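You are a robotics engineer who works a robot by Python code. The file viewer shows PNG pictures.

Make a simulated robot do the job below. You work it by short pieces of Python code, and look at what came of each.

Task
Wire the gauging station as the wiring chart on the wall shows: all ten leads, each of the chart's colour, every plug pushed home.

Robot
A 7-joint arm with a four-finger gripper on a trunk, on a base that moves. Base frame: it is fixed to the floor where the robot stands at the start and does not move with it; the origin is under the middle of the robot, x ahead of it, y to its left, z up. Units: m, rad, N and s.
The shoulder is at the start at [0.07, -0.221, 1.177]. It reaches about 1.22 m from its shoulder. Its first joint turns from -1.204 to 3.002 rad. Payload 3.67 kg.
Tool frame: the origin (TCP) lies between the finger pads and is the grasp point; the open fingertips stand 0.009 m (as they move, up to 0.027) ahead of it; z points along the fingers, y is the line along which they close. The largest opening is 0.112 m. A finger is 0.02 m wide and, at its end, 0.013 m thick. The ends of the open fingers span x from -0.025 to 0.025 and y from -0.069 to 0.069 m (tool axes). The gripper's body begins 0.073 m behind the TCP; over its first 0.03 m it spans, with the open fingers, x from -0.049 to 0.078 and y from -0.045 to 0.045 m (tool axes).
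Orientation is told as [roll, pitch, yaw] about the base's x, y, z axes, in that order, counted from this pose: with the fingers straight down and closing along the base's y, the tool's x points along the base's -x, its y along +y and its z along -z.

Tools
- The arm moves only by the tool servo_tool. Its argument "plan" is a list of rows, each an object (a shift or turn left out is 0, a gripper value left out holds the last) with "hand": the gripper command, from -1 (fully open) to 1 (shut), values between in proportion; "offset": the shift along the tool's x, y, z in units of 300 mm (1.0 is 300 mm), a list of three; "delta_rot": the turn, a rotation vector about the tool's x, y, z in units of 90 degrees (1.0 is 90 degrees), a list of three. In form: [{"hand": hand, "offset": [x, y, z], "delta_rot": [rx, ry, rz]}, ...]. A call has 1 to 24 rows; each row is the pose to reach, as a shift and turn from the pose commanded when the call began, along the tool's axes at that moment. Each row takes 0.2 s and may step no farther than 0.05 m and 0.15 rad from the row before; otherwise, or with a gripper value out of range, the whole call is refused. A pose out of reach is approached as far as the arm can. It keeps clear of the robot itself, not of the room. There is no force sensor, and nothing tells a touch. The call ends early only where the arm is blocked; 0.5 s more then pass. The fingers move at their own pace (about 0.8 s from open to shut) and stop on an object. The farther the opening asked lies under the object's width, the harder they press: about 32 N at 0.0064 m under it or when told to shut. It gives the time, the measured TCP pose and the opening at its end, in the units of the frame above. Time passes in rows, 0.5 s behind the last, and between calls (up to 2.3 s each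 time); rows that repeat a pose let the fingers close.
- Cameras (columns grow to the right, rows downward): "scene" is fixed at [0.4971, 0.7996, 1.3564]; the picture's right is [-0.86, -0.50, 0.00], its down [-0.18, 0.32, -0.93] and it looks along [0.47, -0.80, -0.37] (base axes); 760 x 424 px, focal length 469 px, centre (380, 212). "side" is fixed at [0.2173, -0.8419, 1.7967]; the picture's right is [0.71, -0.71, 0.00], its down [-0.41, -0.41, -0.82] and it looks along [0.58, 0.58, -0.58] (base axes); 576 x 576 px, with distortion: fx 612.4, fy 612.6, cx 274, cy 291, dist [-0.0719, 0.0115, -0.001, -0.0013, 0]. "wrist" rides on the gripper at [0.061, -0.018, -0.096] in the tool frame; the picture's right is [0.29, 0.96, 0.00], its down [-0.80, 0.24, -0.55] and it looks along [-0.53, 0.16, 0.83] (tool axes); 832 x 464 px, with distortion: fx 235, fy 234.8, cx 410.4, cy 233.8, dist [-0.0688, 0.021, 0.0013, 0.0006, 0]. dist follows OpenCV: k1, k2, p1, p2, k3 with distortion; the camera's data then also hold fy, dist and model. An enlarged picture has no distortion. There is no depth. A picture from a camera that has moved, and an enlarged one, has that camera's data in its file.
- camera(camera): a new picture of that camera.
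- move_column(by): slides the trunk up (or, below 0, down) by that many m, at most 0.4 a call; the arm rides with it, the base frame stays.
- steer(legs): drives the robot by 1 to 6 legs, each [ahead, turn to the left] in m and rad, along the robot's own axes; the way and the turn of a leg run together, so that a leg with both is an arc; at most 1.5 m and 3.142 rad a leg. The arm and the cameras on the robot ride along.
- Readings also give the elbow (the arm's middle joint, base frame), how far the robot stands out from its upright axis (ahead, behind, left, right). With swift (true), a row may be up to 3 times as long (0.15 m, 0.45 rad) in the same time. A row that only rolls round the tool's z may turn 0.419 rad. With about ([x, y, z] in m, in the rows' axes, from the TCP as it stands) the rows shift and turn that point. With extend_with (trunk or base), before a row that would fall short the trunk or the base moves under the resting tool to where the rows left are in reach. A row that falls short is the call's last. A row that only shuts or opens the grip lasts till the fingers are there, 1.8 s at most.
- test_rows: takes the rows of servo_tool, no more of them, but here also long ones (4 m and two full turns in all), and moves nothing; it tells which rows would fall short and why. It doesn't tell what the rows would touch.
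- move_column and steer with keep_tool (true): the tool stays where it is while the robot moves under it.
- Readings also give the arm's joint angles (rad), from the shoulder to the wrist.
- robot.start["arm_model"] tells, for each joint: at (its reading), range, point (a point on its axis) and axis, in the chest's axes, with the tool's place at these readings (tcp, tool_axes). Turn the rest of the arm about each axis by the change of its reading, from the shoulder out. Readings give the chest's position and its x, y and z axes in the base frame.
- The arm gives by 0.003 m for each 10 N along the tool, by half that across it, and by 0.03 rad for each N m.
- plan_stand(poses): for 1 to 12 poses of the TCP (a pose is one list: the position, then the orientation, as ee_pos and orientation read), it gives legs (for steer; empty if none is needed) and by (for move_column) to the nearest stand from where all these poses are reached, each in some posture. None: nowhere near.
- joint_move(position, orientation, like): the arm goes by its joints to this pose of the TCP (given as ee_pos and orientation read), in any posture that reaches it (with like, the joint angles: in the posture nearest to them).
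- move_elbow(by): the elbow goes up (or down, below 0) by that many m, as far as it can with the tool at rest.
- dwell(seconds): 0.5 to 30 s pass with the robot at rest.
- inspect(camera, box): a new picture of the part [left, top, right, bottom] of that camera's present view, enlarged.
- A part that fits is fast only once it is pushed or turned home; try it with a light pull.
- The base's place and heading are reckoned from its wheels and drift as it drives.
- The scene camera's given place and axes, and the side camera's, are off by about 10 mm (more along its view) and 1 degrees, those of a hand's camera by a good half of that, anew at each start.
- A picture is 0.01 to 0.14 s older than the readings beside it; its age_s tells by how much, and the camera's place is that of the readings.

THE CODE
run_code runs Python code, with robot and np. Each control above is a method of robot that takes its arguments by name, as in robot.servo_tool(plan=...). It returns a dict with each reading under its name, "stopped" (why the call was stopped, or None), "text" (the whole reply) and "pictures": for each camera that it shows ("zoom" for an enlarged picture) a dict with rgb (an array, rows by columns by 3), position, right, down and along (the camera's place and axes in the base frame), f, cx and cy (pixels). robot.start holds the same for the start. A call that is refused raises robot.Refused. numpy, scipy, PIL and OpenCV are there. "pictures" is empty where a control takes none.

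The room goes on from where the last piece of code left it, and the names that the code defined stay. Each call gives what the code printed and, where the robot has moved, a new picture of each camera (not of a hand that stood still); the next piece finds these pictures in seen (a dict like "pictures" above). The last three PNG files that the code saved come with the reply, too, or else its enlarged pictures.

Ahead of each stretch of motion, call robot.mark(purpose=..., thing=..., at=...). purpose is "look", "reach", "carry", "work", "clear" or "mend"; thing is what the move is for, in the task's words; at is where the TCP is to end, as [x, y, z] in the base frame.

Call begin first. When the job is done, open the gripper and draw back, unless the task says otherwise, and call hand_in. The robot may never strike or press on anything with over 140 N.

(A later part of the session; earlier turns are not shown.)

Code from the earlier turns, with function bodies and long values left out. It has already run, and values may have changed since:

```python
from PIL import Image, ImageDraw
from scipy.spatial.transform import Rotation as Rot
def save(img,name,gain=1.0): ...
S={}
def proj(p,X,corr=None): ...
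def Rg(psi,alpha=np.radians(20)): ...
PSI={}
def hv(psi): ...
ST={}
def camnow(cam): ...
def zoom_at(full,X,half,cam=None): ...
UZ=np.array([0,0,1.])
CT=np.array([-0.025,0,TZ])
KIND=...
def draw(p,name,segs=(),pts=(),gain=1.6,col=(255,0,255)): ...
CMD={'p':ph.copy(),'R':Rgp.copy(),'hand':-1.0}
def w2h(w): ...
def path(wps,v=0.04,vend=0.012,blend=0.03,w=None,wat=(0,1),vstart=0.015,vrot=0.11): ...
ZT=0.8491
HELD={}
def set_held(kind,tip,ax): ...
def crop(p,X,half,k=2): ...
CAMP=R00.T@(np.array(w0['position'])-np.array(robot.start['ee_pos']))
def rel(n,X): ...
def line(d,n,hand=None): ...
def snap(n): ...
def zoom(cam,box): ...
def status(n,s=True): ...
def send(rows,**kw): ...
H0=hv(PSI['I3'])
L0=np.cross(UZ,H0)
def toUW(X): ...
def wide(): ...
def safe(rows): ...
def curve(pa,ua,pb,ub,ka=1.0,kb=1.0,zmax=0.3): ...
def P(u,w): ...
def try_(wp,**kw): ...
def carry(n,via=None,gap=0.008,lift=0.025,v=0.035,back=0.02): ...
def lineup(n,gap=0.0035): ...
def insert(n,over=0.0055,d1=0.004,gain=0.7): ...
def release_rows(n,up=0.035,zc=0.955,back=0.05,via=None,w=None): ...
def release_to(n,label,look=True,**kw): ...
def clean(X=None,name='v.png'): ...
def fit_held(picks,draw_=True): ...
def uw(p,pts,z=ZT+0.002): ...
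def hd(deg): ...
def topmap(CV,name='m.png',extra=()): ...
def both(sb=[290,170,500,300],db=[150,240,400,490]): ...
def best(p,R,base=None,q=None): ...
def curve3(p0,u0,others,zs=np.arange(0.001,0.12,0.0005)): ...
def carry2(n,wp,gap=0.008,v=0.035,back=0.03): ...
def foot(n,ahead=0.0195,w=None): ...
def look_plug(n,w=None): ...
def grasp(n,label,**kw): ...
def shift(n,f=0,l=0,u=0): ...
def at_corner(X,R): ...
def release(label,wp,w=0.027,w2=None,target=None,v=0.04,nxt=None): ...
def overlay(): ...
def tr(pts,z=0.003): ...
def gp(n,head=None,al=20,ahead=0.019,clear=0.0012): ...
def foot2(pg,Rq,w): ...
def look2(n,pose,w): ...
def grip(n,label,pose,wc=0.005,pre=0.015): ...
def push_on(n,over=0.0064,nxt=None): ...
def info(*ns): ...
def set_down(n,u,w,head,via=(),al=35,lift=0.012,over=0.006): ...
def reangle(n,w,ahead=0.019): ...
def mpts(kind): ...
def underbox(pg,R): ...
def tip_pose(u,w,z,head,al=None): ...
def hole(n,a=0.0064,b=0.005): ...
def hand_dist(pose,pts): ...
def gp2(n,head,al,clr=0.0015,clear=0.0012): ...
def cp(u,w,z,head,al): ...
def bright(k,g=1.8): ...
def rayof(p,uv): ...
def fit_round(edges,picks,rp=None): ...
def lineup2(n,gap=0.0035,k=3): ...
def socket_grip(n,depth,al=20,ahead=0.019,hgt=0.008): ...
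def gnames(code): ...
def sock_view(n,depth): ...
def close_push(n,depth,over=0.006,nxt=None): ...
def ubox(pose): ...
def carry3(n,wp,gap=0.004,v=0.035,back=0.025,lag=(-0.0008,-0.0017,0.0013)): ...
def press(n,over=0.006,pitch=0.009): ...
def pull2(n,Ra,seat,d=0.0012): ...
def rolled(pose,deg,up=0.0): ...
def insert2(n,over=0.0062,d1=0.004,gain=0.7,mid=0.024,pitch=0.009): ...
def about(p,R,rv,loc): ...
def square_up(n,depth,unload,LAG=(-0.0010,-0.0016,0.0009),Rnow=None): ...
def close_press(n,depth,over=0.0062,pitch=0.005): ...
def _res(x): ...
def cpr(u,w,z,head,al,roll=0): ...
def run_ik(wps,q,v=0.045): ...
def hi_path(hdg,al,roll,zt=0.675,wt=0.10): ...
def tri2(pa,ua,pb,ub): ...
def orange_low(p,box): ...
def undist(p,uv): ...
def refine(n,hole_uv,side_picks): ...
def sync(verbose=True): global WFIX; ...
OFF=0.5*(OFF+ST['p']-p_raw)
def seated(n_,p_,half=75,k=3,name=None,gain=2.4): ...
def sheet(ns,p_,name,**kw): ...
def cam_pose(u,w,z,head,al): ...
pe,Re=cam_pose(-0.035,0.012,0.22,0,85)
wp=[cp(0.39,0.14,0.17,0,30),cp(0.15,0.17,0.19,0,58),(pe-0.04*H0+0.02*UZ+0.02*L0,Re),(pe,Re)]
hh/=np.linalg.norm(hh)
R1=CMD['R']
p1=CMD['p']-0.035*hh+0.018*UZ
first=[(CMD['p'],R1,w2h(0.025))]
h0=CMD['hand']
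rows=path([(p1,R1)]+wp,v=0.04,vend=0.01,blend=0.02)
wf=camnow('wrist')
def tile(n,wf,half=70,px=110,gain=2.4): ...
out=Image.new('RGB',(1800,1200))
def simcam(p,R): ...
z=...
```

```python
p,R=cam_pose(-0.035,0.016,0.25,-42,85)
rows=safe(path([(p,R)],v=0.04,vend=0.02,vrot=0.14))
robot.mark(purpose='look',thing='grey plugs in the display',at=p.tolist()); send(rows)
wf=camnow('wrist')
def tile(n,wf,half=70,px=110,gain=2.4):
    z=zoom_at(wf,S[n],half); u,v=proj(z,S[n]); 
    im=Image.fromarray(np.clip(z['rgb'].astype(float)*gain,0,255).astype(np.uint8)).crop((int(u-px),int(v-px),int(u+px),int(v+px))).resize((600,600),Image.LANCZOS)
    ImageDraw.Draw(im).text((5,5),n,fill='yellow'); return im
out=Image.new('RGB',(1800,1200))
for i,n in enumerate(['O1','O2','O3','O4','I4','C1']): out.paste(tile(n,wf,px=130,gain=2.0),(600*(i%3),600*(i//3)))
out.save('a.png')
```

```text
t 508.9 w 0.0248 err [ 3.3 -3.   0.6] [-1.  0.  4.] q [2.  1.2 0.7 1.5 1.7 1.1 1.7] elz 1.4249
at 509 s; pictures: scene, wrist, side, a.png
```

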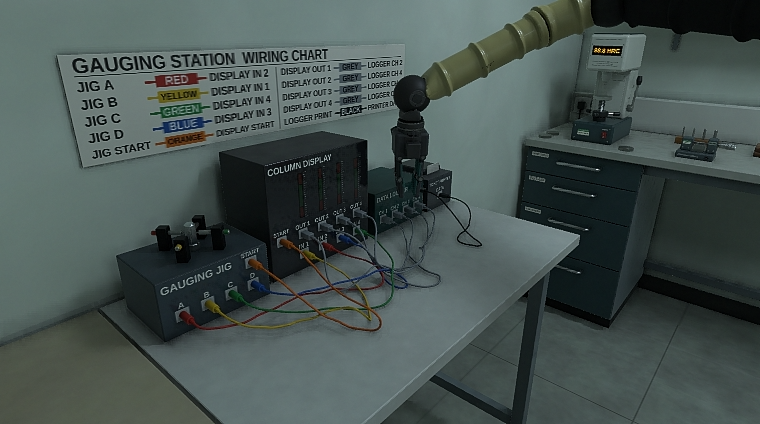

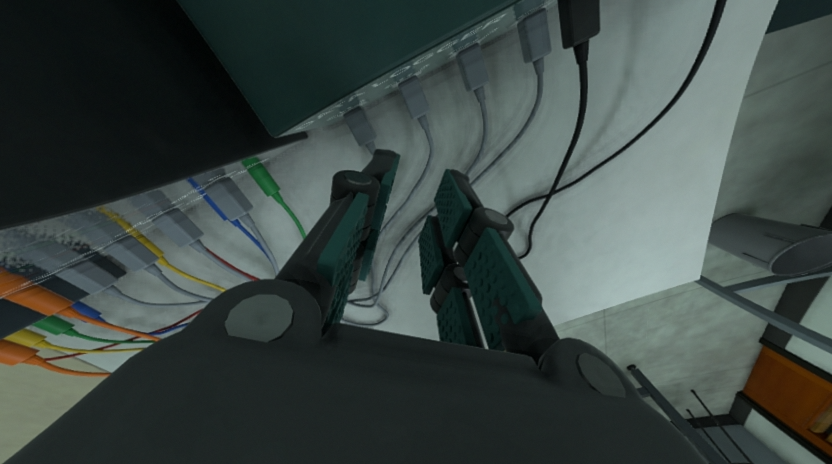

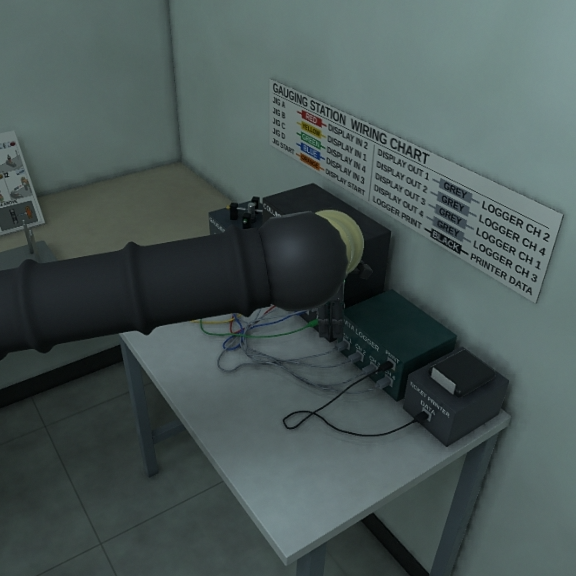

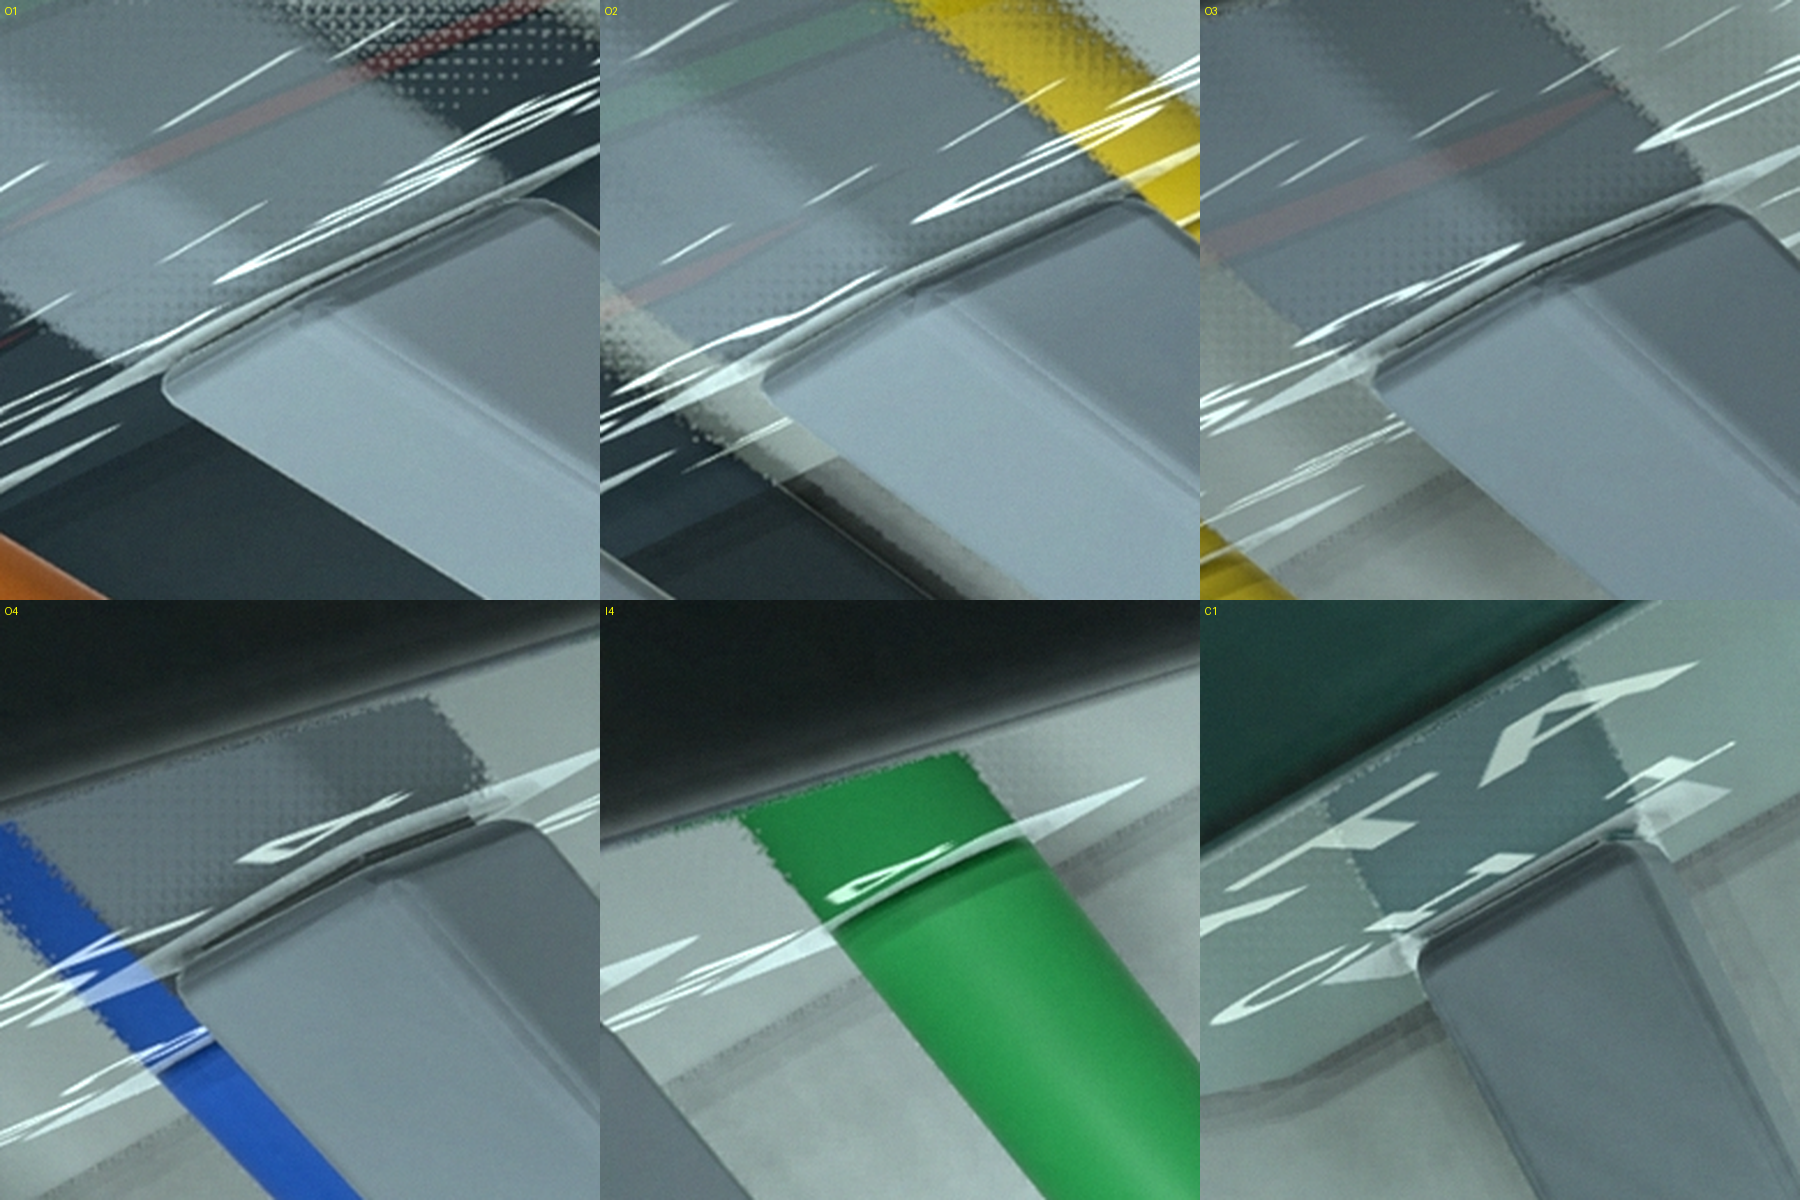

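```python
out=Image.new('RGB',(1800,1200)); ZZ={}
for i,n in enumerate(['O1','O2','O3','O4','C1','C2']):
    z=zoom_at(wf,S[n],70); ZZ[n]=z; h=hv(PSI[n]); lf=np.cross(UZ,h)
    # rectify onto the plane of the plug's top face
    top=0.006 if 'hh' not in KIND['grey'] else KIND['grey']['hh']
    xs=np.linspace(0.012,-0.012,600); ys=np.linspace(0.008,-0.016,600)
    P=S[n]+top*UZ+xs[None,:,None]*lf+ys[:,None,None]*h
    d=P-z['position']; m=np.stack([z['cx']+z['f']*(d@z['right'])/(d@z['along']),z['cy']+z['f']*(d@z['down'])/(d@z['along'])],-1).astype(np.float32)
    import cv2
    r=cv2.remap(z['rgb'],m[...,0],m[...,1],cv2.INTER_CUBIC)
    im=Image.fromarray(np.clip(r*2.0,0,255).astype(np.uint8)); D=ImageDraw.Draw(im)
    for k in range(25): D.line([(0,k*25),(12 if k%5 else 24,k*25)],fill='yellow')
    D.text((30,5),n+' 1 mm ticks',fill='yellow'); out.paste(im,(600*(i%3),600*(i//3)))
out.save('a.png'); print(KIND)
```

```text
{'jack': {'pin': 0.03, 'body': 0.028, 'h': 0.007, 'w': 0.014}, 'grey': {'pin': 0.012, 'body': 0.026, 'h': 0.0068, 'w': 0.0155, 'shell': (0.006, 0.0046)}, 'orange': {'pin': 0.009, 'body': 0.028, 'h': 0.0065, 'w': 0.013}, 'black': {'pin': 0.0085, 'body': 0.026, 'h': 0.0055, 'w': 0.0155, 'shell': (0.006, 0.0023)}}
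at 509 s; pictures: a.png
```

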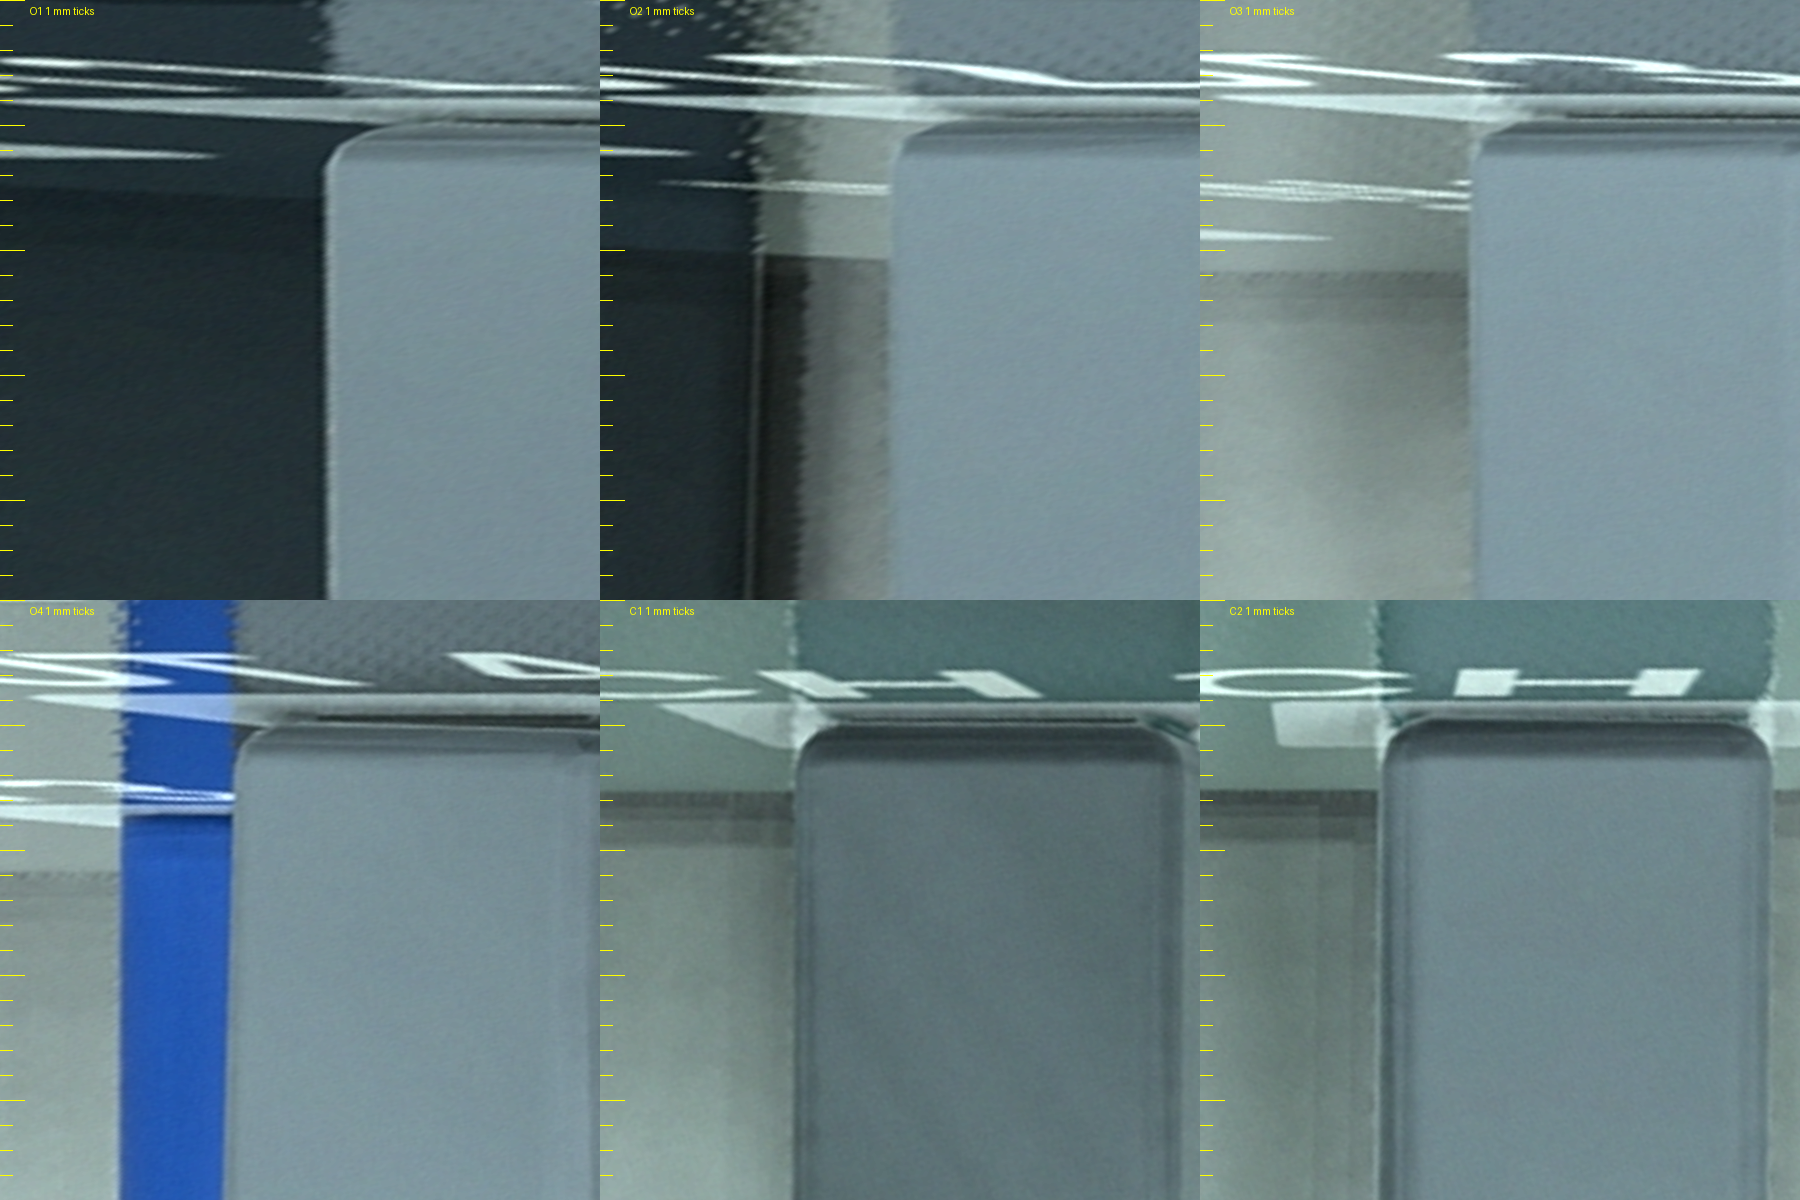

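```python
def rect(n,z,top=0.006,gain=2.0,xw=0.016):
    h=hv(PSI[n]); lf=np.cross(UZ,h)
    xs=np.linspace(xw,-xw,600); ys=np.linspace(0.012,0.012-2*xw,600)
    P=S[n]+top*UZ+xs[None,:,None]*lf+ys[:,None,None]*h
    d=P-z['position']; m=np.stack([z['cx']+z['f']*(d@z['right'])/(d@z['along']),z['cy']+z['f']*(d@z['down'])/(d@z['along'])],-1).astype(np.float32)
    r=cv2.remap(z['rgb'],m[...,0],m[...,1],cv2.INTER_CUBIC)
    im=Image.fromarray(np.clip(r*gain,0,255).astype(np.uint8)); D=ImageDraw.Draw(im); s=600/(2000*xw)
    for k in range(int(2000*xw)): D.line([(0,k*s),(12 if k%5 else 24,k*s)],fill='yellow')
    D.text((30,5),n+' 1 mm ticks',fill='yellow'); return im
out=Image.new('RGB',(1800,1200))
for i,n in enumerate(['DS','I1','I2','I3','I4','O4']):
    print(n,proj(wf,S[n]).round()); out.paste(rect(n,zoom_at(wf,S[n],70)),(600*(i%3),600*(i//3)))
out.save('a.png')
sc=camnow('scene'); sheet(['JA','JB','JC','JD','JS','DS','I1','I2'],sc,'b.png',gain=3.2)
print(CT,OFF)
```

```text
DS [ 20. 290.]
I1 [134. 238.]
I2 [170. 217.]
I3 [210. 193.]
I4 [254. 166.]
O4 [216. 182.]
[-0.025   0.      0.0265] [-0.0001 -0.0018 -0.0009]
at 509 s; pictures: a.png, b.png
```

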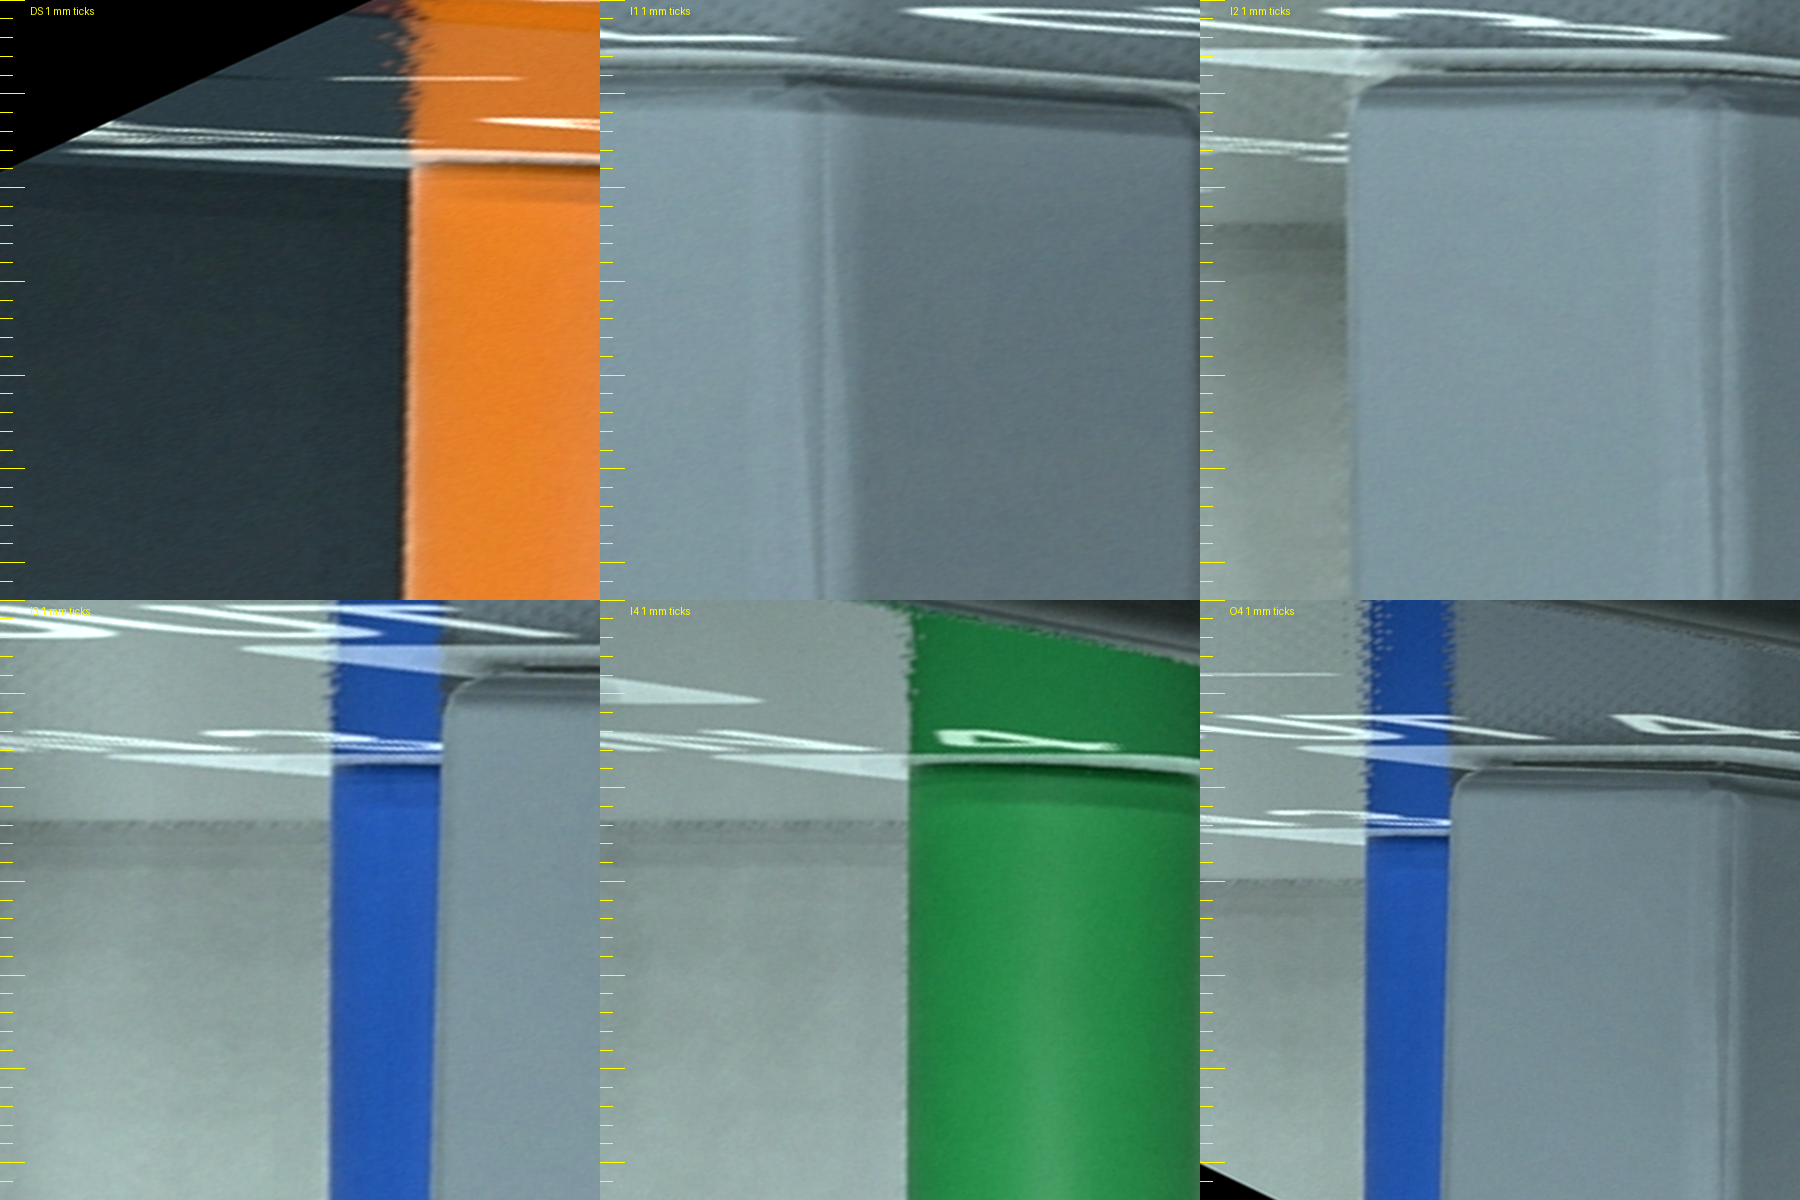

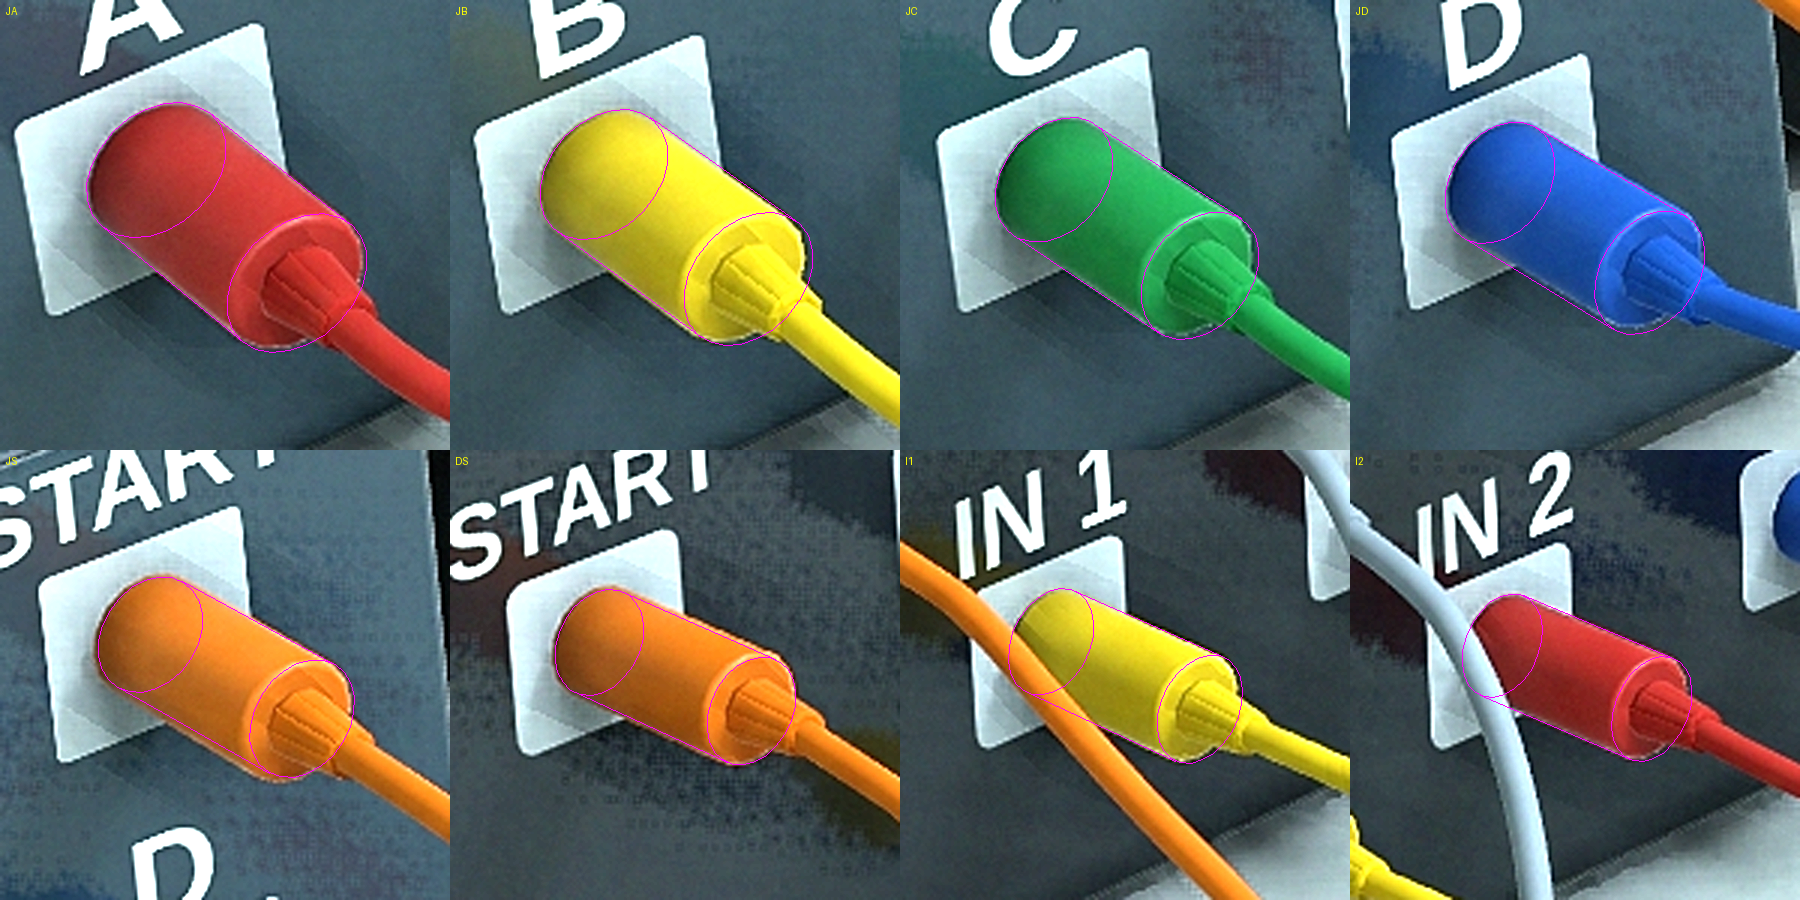

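```python
HELD['kind']='grey'; HELD['label']='grey plug in DISPLAY OUT 4'
n='O4'; h=hv(PSI[n]); pg,Rq=socket_grip(n,0.0115,ahead=0.0205)
sync(); E=ST['p']-CMD['p']
pre=pg-0.016*h+0.012*UZ
wp=[cp(0.03,0.12,0.15,-22,58),(pg-0.05*h+0.035*UZ,Rg(PSI[n],np.radians(26))),(pre,Rq)]
for p_,R_ in wp: print(np.round(toUW(p_),3),round(p_[2]-ZT,3))
rows=try_(wp,v=0.04,vend=0.008,blend=0.025,w=0.027,vrot=0.13)
# lowest/nearest finger corners along the way
for p_,R_,_ in rows[::2]:
    c=[p_+R_@np.array([x,y,0.0265]) for x in(-0.025,0.025) for y in(-0.027,0.027)]
    cam=p_+R_@CAMP
    print('tip w min %.3f z min %.3f u %.3f..%.3f | cam u %.3f w %.3f z %.3f'%(min(toUW(a)[1] for a in c),min(a[2] for a in c)-ZT,min(toUW(a)[0] for a in c),max(toUW(a)[0] for a in c),toUW(cam)[0],toUW(cam)[1],cam[2]-ZT))
```

```text
true-cmd [ 2.6 -4.4 -1. ]
[0.027 0.113 1.035] 0.186
[0.104 0.087 0.999] 0.15
[0.104 0.053 0.976] 0.127
16 (array([1.81, 0.99, 0.5 , 1.73, 0.13, 1.21, 2.41]), array([0.6 , 0.  , 1.42]), np.float64(0.0)) every row is in reach
tip w min 0.033 z min 0.123 u -0.049..0.024 | cam u -0.028 w 0.023 z 0.255
tip w min 0.045 z min 0.131 u -0.037..0.035 | cam u -0.001 w 0.050 z 0.273
tip w min 0.064 z min 0.145 u -0.018..0.050 | cam u 0.033 w 0.090 z 0.293
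tip w min 0.065 z min 0.140 u 0.010..0.073 | cam u 0.067 w 0.116 z 0.290
tip w min 0.058 z min 0.128 u 0.040..0.099 | cam u 0.094 w 0.131 z 0.273
tip w min 0.054 z min 0.120 u 0.064..0.120 | cam u 0.114 w 0.141 z 0.257
tip w min 0.043 z min 0.110 u 0.076..0.130 | cam u 0.122 w 0.139 z 0.239
tip w min 0.026 z min 0.099 u 0.077..0.131 | cam u 0.124 w 0.127 z 0.223
at 509 s; pictures: scene, wrist, side
```

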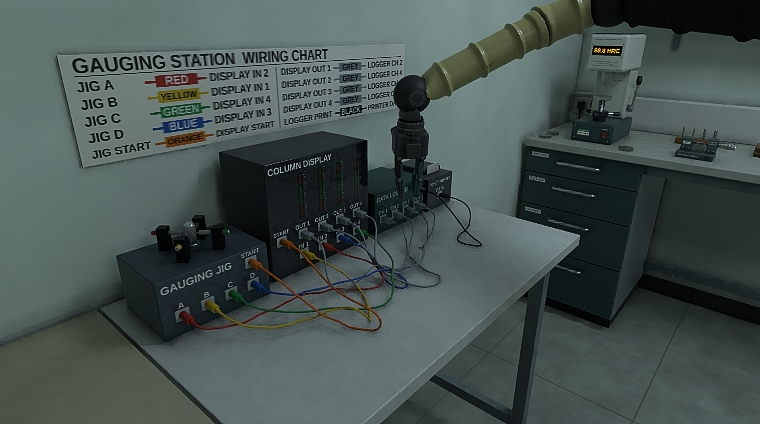

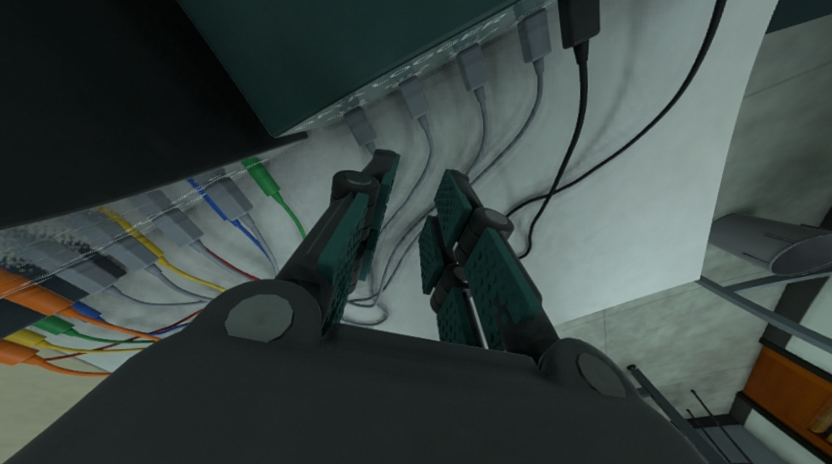

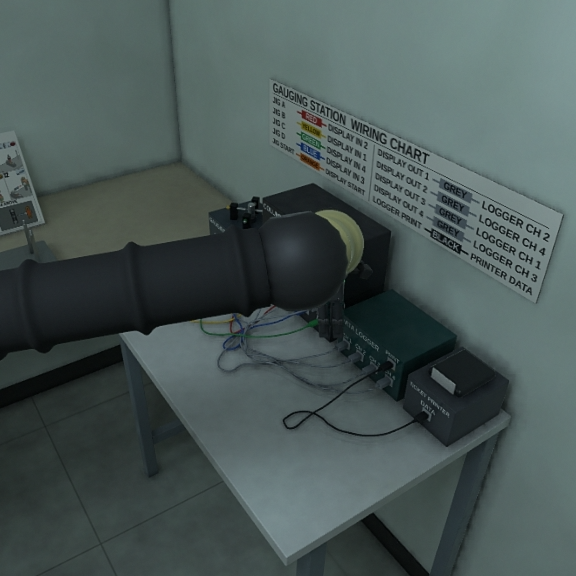

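```python
robot.mark(purpose='reach',thing=HELD['label'],at=pg.tolist()); send(rows)
sync(); sd=camnow('side'); sc=camnow('scene'); sock_view(n,0.0115)
print(np.degrees(Rot.from_matrix(ST['R']@Rq.T).as_rotvec()).round(2), rel(n,S[n]+ST['p']-pre).round(1))
```

```text
t 513.1 w 0.0268 err [1.2 1.1 0.2] [1. 4. 3.] q [1.8 1.  0.5 1.8 0.1 1.2 2.4] elz 1.408
  true-cmd [ 0.2 -1.5 -0.5]
[-0.12  0.21  0.31] [ 0.5 -1.5 -0.5]
at 513 s; pictures: scene, wrist, side, v.png
```

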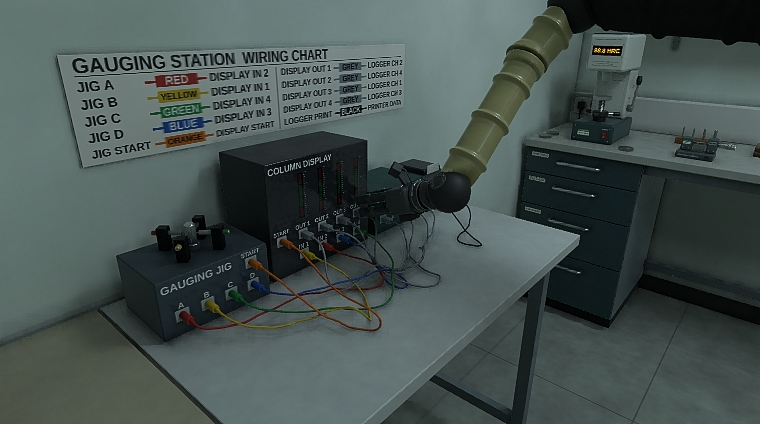

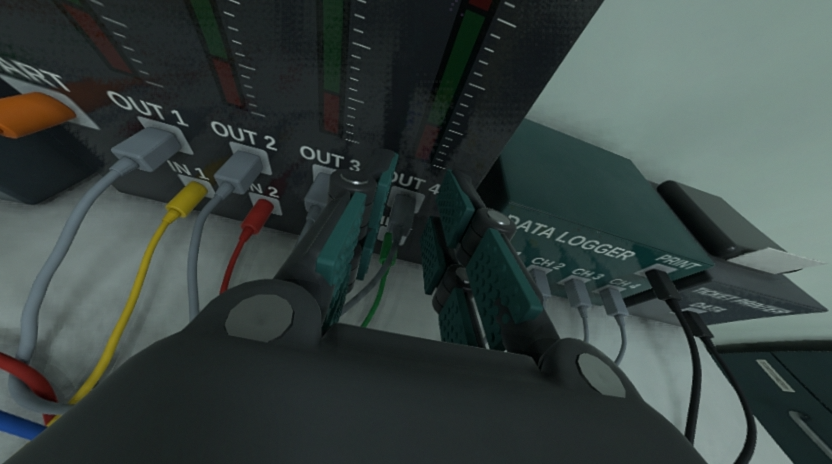

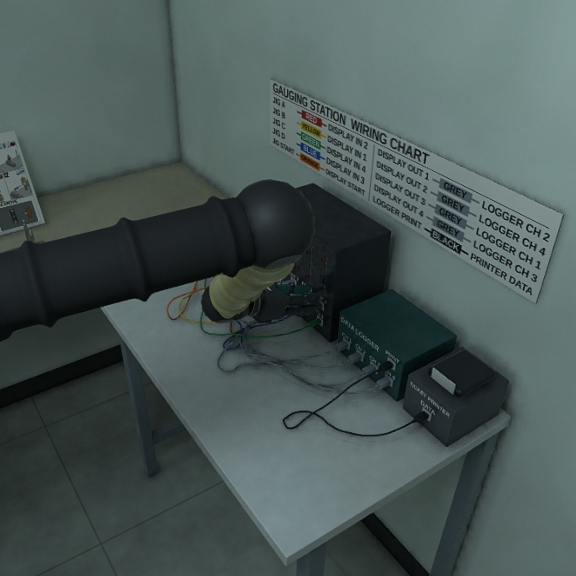

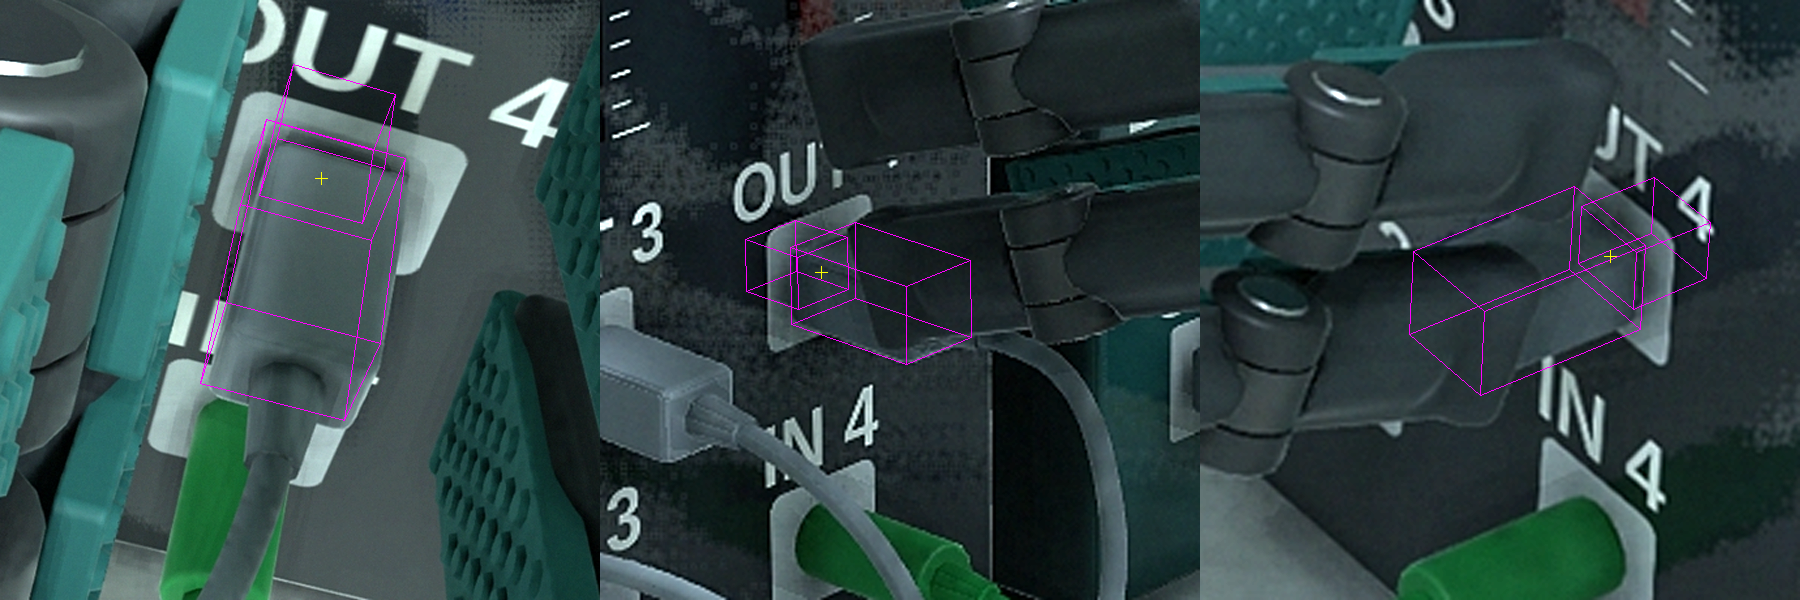

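```python
lf=np.cross(UZ,h); E=ST['p']-CMD['p']; tg=pg-E-0.0006*lf-0.0005*UZ
send(line(tg-CMD['p'],3)); sync()
depth=0.0115; k=KIND['grey']; set_held('grey',S[n]+depth*h,h); g=w2h(0.005)
tips=[ST['p']+ST['R']@np.array([x,0,0.0265]) for x in(-0.025,0.025)]; print('finger corners in/left/up',[rel(n,t).round(1) for t in tips])
assert rel(n,tips[1])[0]<-2.5
ST['base']=CMD['p']-depth*h; Ra=CMD['R']; D=k['pin']+0.0065-depth; loc=HELD['tip']-k['pin']*HELD['ax']
robot.mark(purpose='work',thing=HELD['label'],at=(ST['base']+k['pin']*h).tolist())
def wz(): 
    f=ST['full']; return crop(zoom_at(f,S[n],70),S[n],150,2)
w0=wz(); s0=snap(n)
send([(CMD['p'],Ra,g)]+[about(CMD['p']+D*f*h,Ra,-0.005*f*lf,loc)+(g,) for f in(0.35,0.7,1)]); e=status(n); w1=wz(); s1=snap(n)
out=Image.new('RGB',(1800,1200))
for j,p_ in enumerate((w0,s0['s'],s0['d'],w1,s1['s'],s1['d'])): out.paste(draw(p_,None,gain=3.0).resize((600,600),Image.LANCZOS),(600*(j%3),600*(j//3)))
out.save('a.png')
```

```text
t 514.1 w 0.0268 err [ 1.7 -0.3  2.2] [1. 2. 1.] q [1.8 1.  0.5 1.7 0.1 1.2 2.4] elz 1.402
  true-cmd [ 0.3 -1.4 -0.2]
finger corners in/left/up [array([-20.9,  -0.4,  -8.3]), array([-3.7, -0.3, 38.7])]
t 515.4 w 0.0164 err [-5.   1.1  2.2] [ 2. 14.  7.] q [1.8 1.  0.5 1.7 0.1 1.2 2.4] elz 1.4013
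  true-cmd [-5.9 -1.  -0.9]
  tip in,left,up mm [12.  -0.9 -1.1] axis left,up deg [ 0.4 -0.3] lag [-5.7 -2.  -0.9]
at 515 s; pictures: scene, wrist, side, a.png
```

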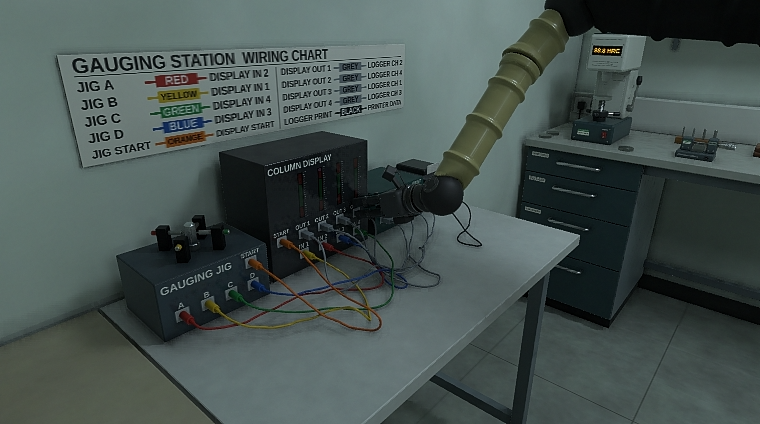

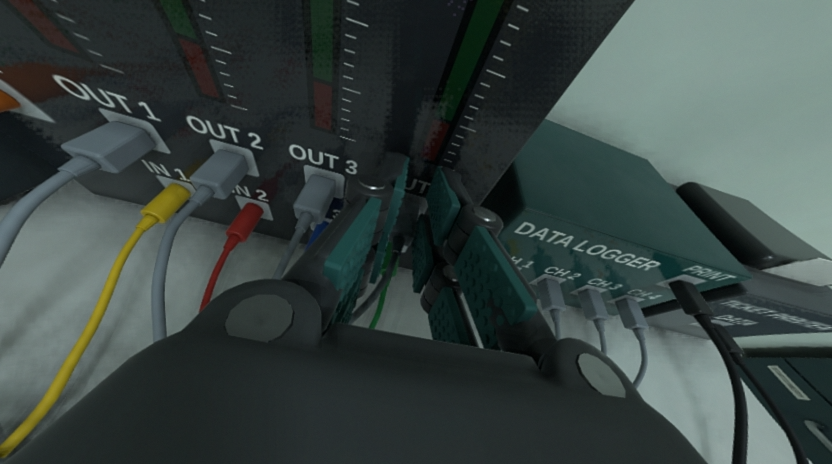

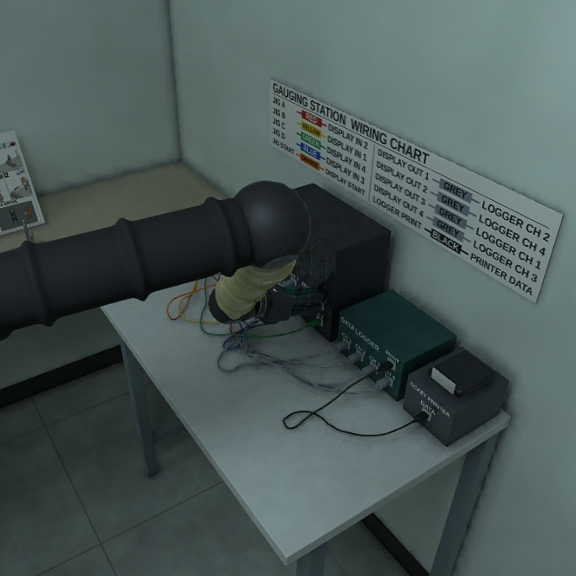

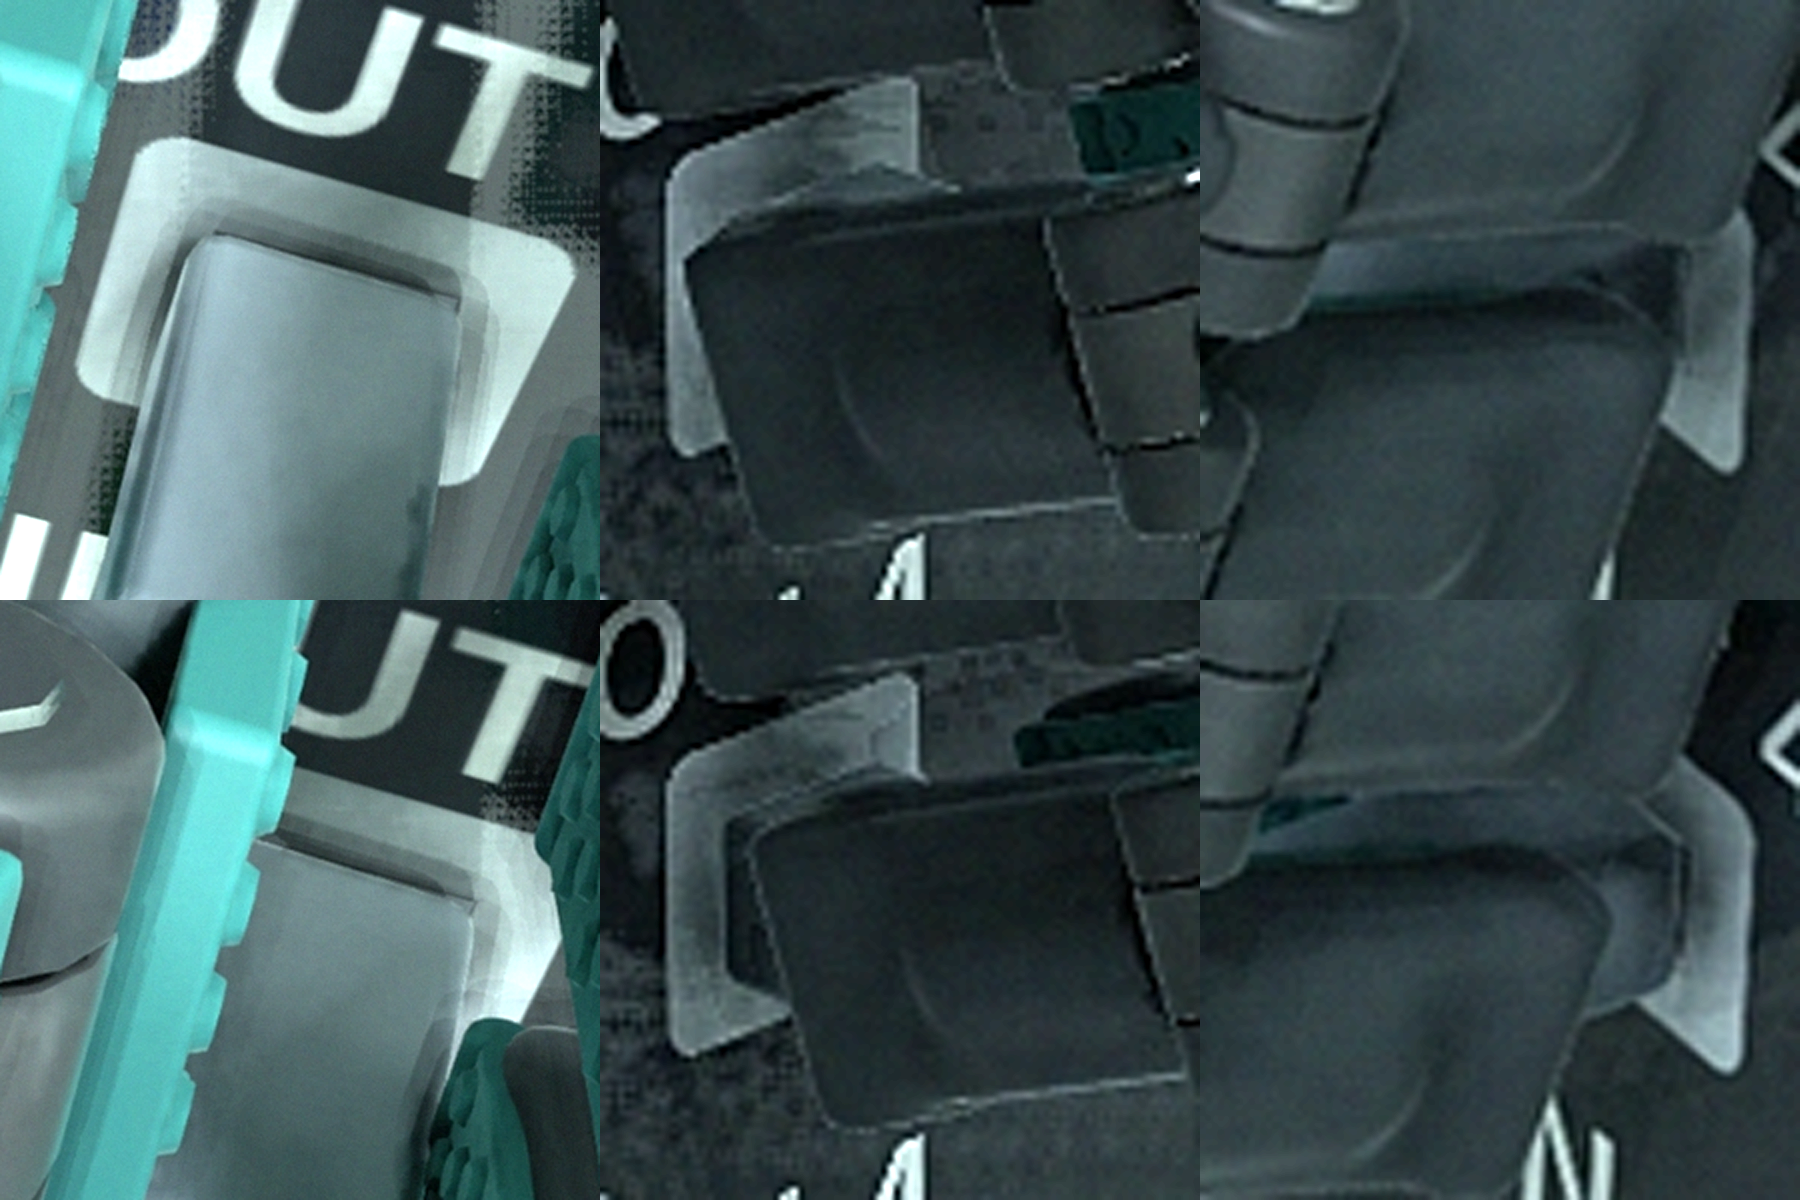

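```python
g=CMD['hand']; rest=ST['base']+0.0123*h
un=[((CMD['p']+rest)/2,Ra,g),(rest,Ra,g),(rest,Ra,w2h(0.027))]
sv=dict(CMD); CMD.update(p=rest,R=Ra,hand=w2h(0.027))
p1=rest-0.035*h+0.02*UZ; pf,Rf=cp(0.10,0.24,0.26,0,42)
rows=path([(p1,Ra),(pf,Rf)],v=0.04,vend=0.012,blend=0.02,w=0.112,wat=(0.45,1)); CMD.update(sv); safe(rows)
robot.mark(purpose='clear',thing=HELD['label'],at=pf.tolist()); send(un+rows)
```

```text
t 519.0 w 0.1115 err [ 0.3 -0.1  1.9] [ 1. -0. -2.] q [2.4 1.3 0.5 2.3 0.7 1.4 1.9] elz 1.4584
at 519 s; pictures: scene, wrist, side
```

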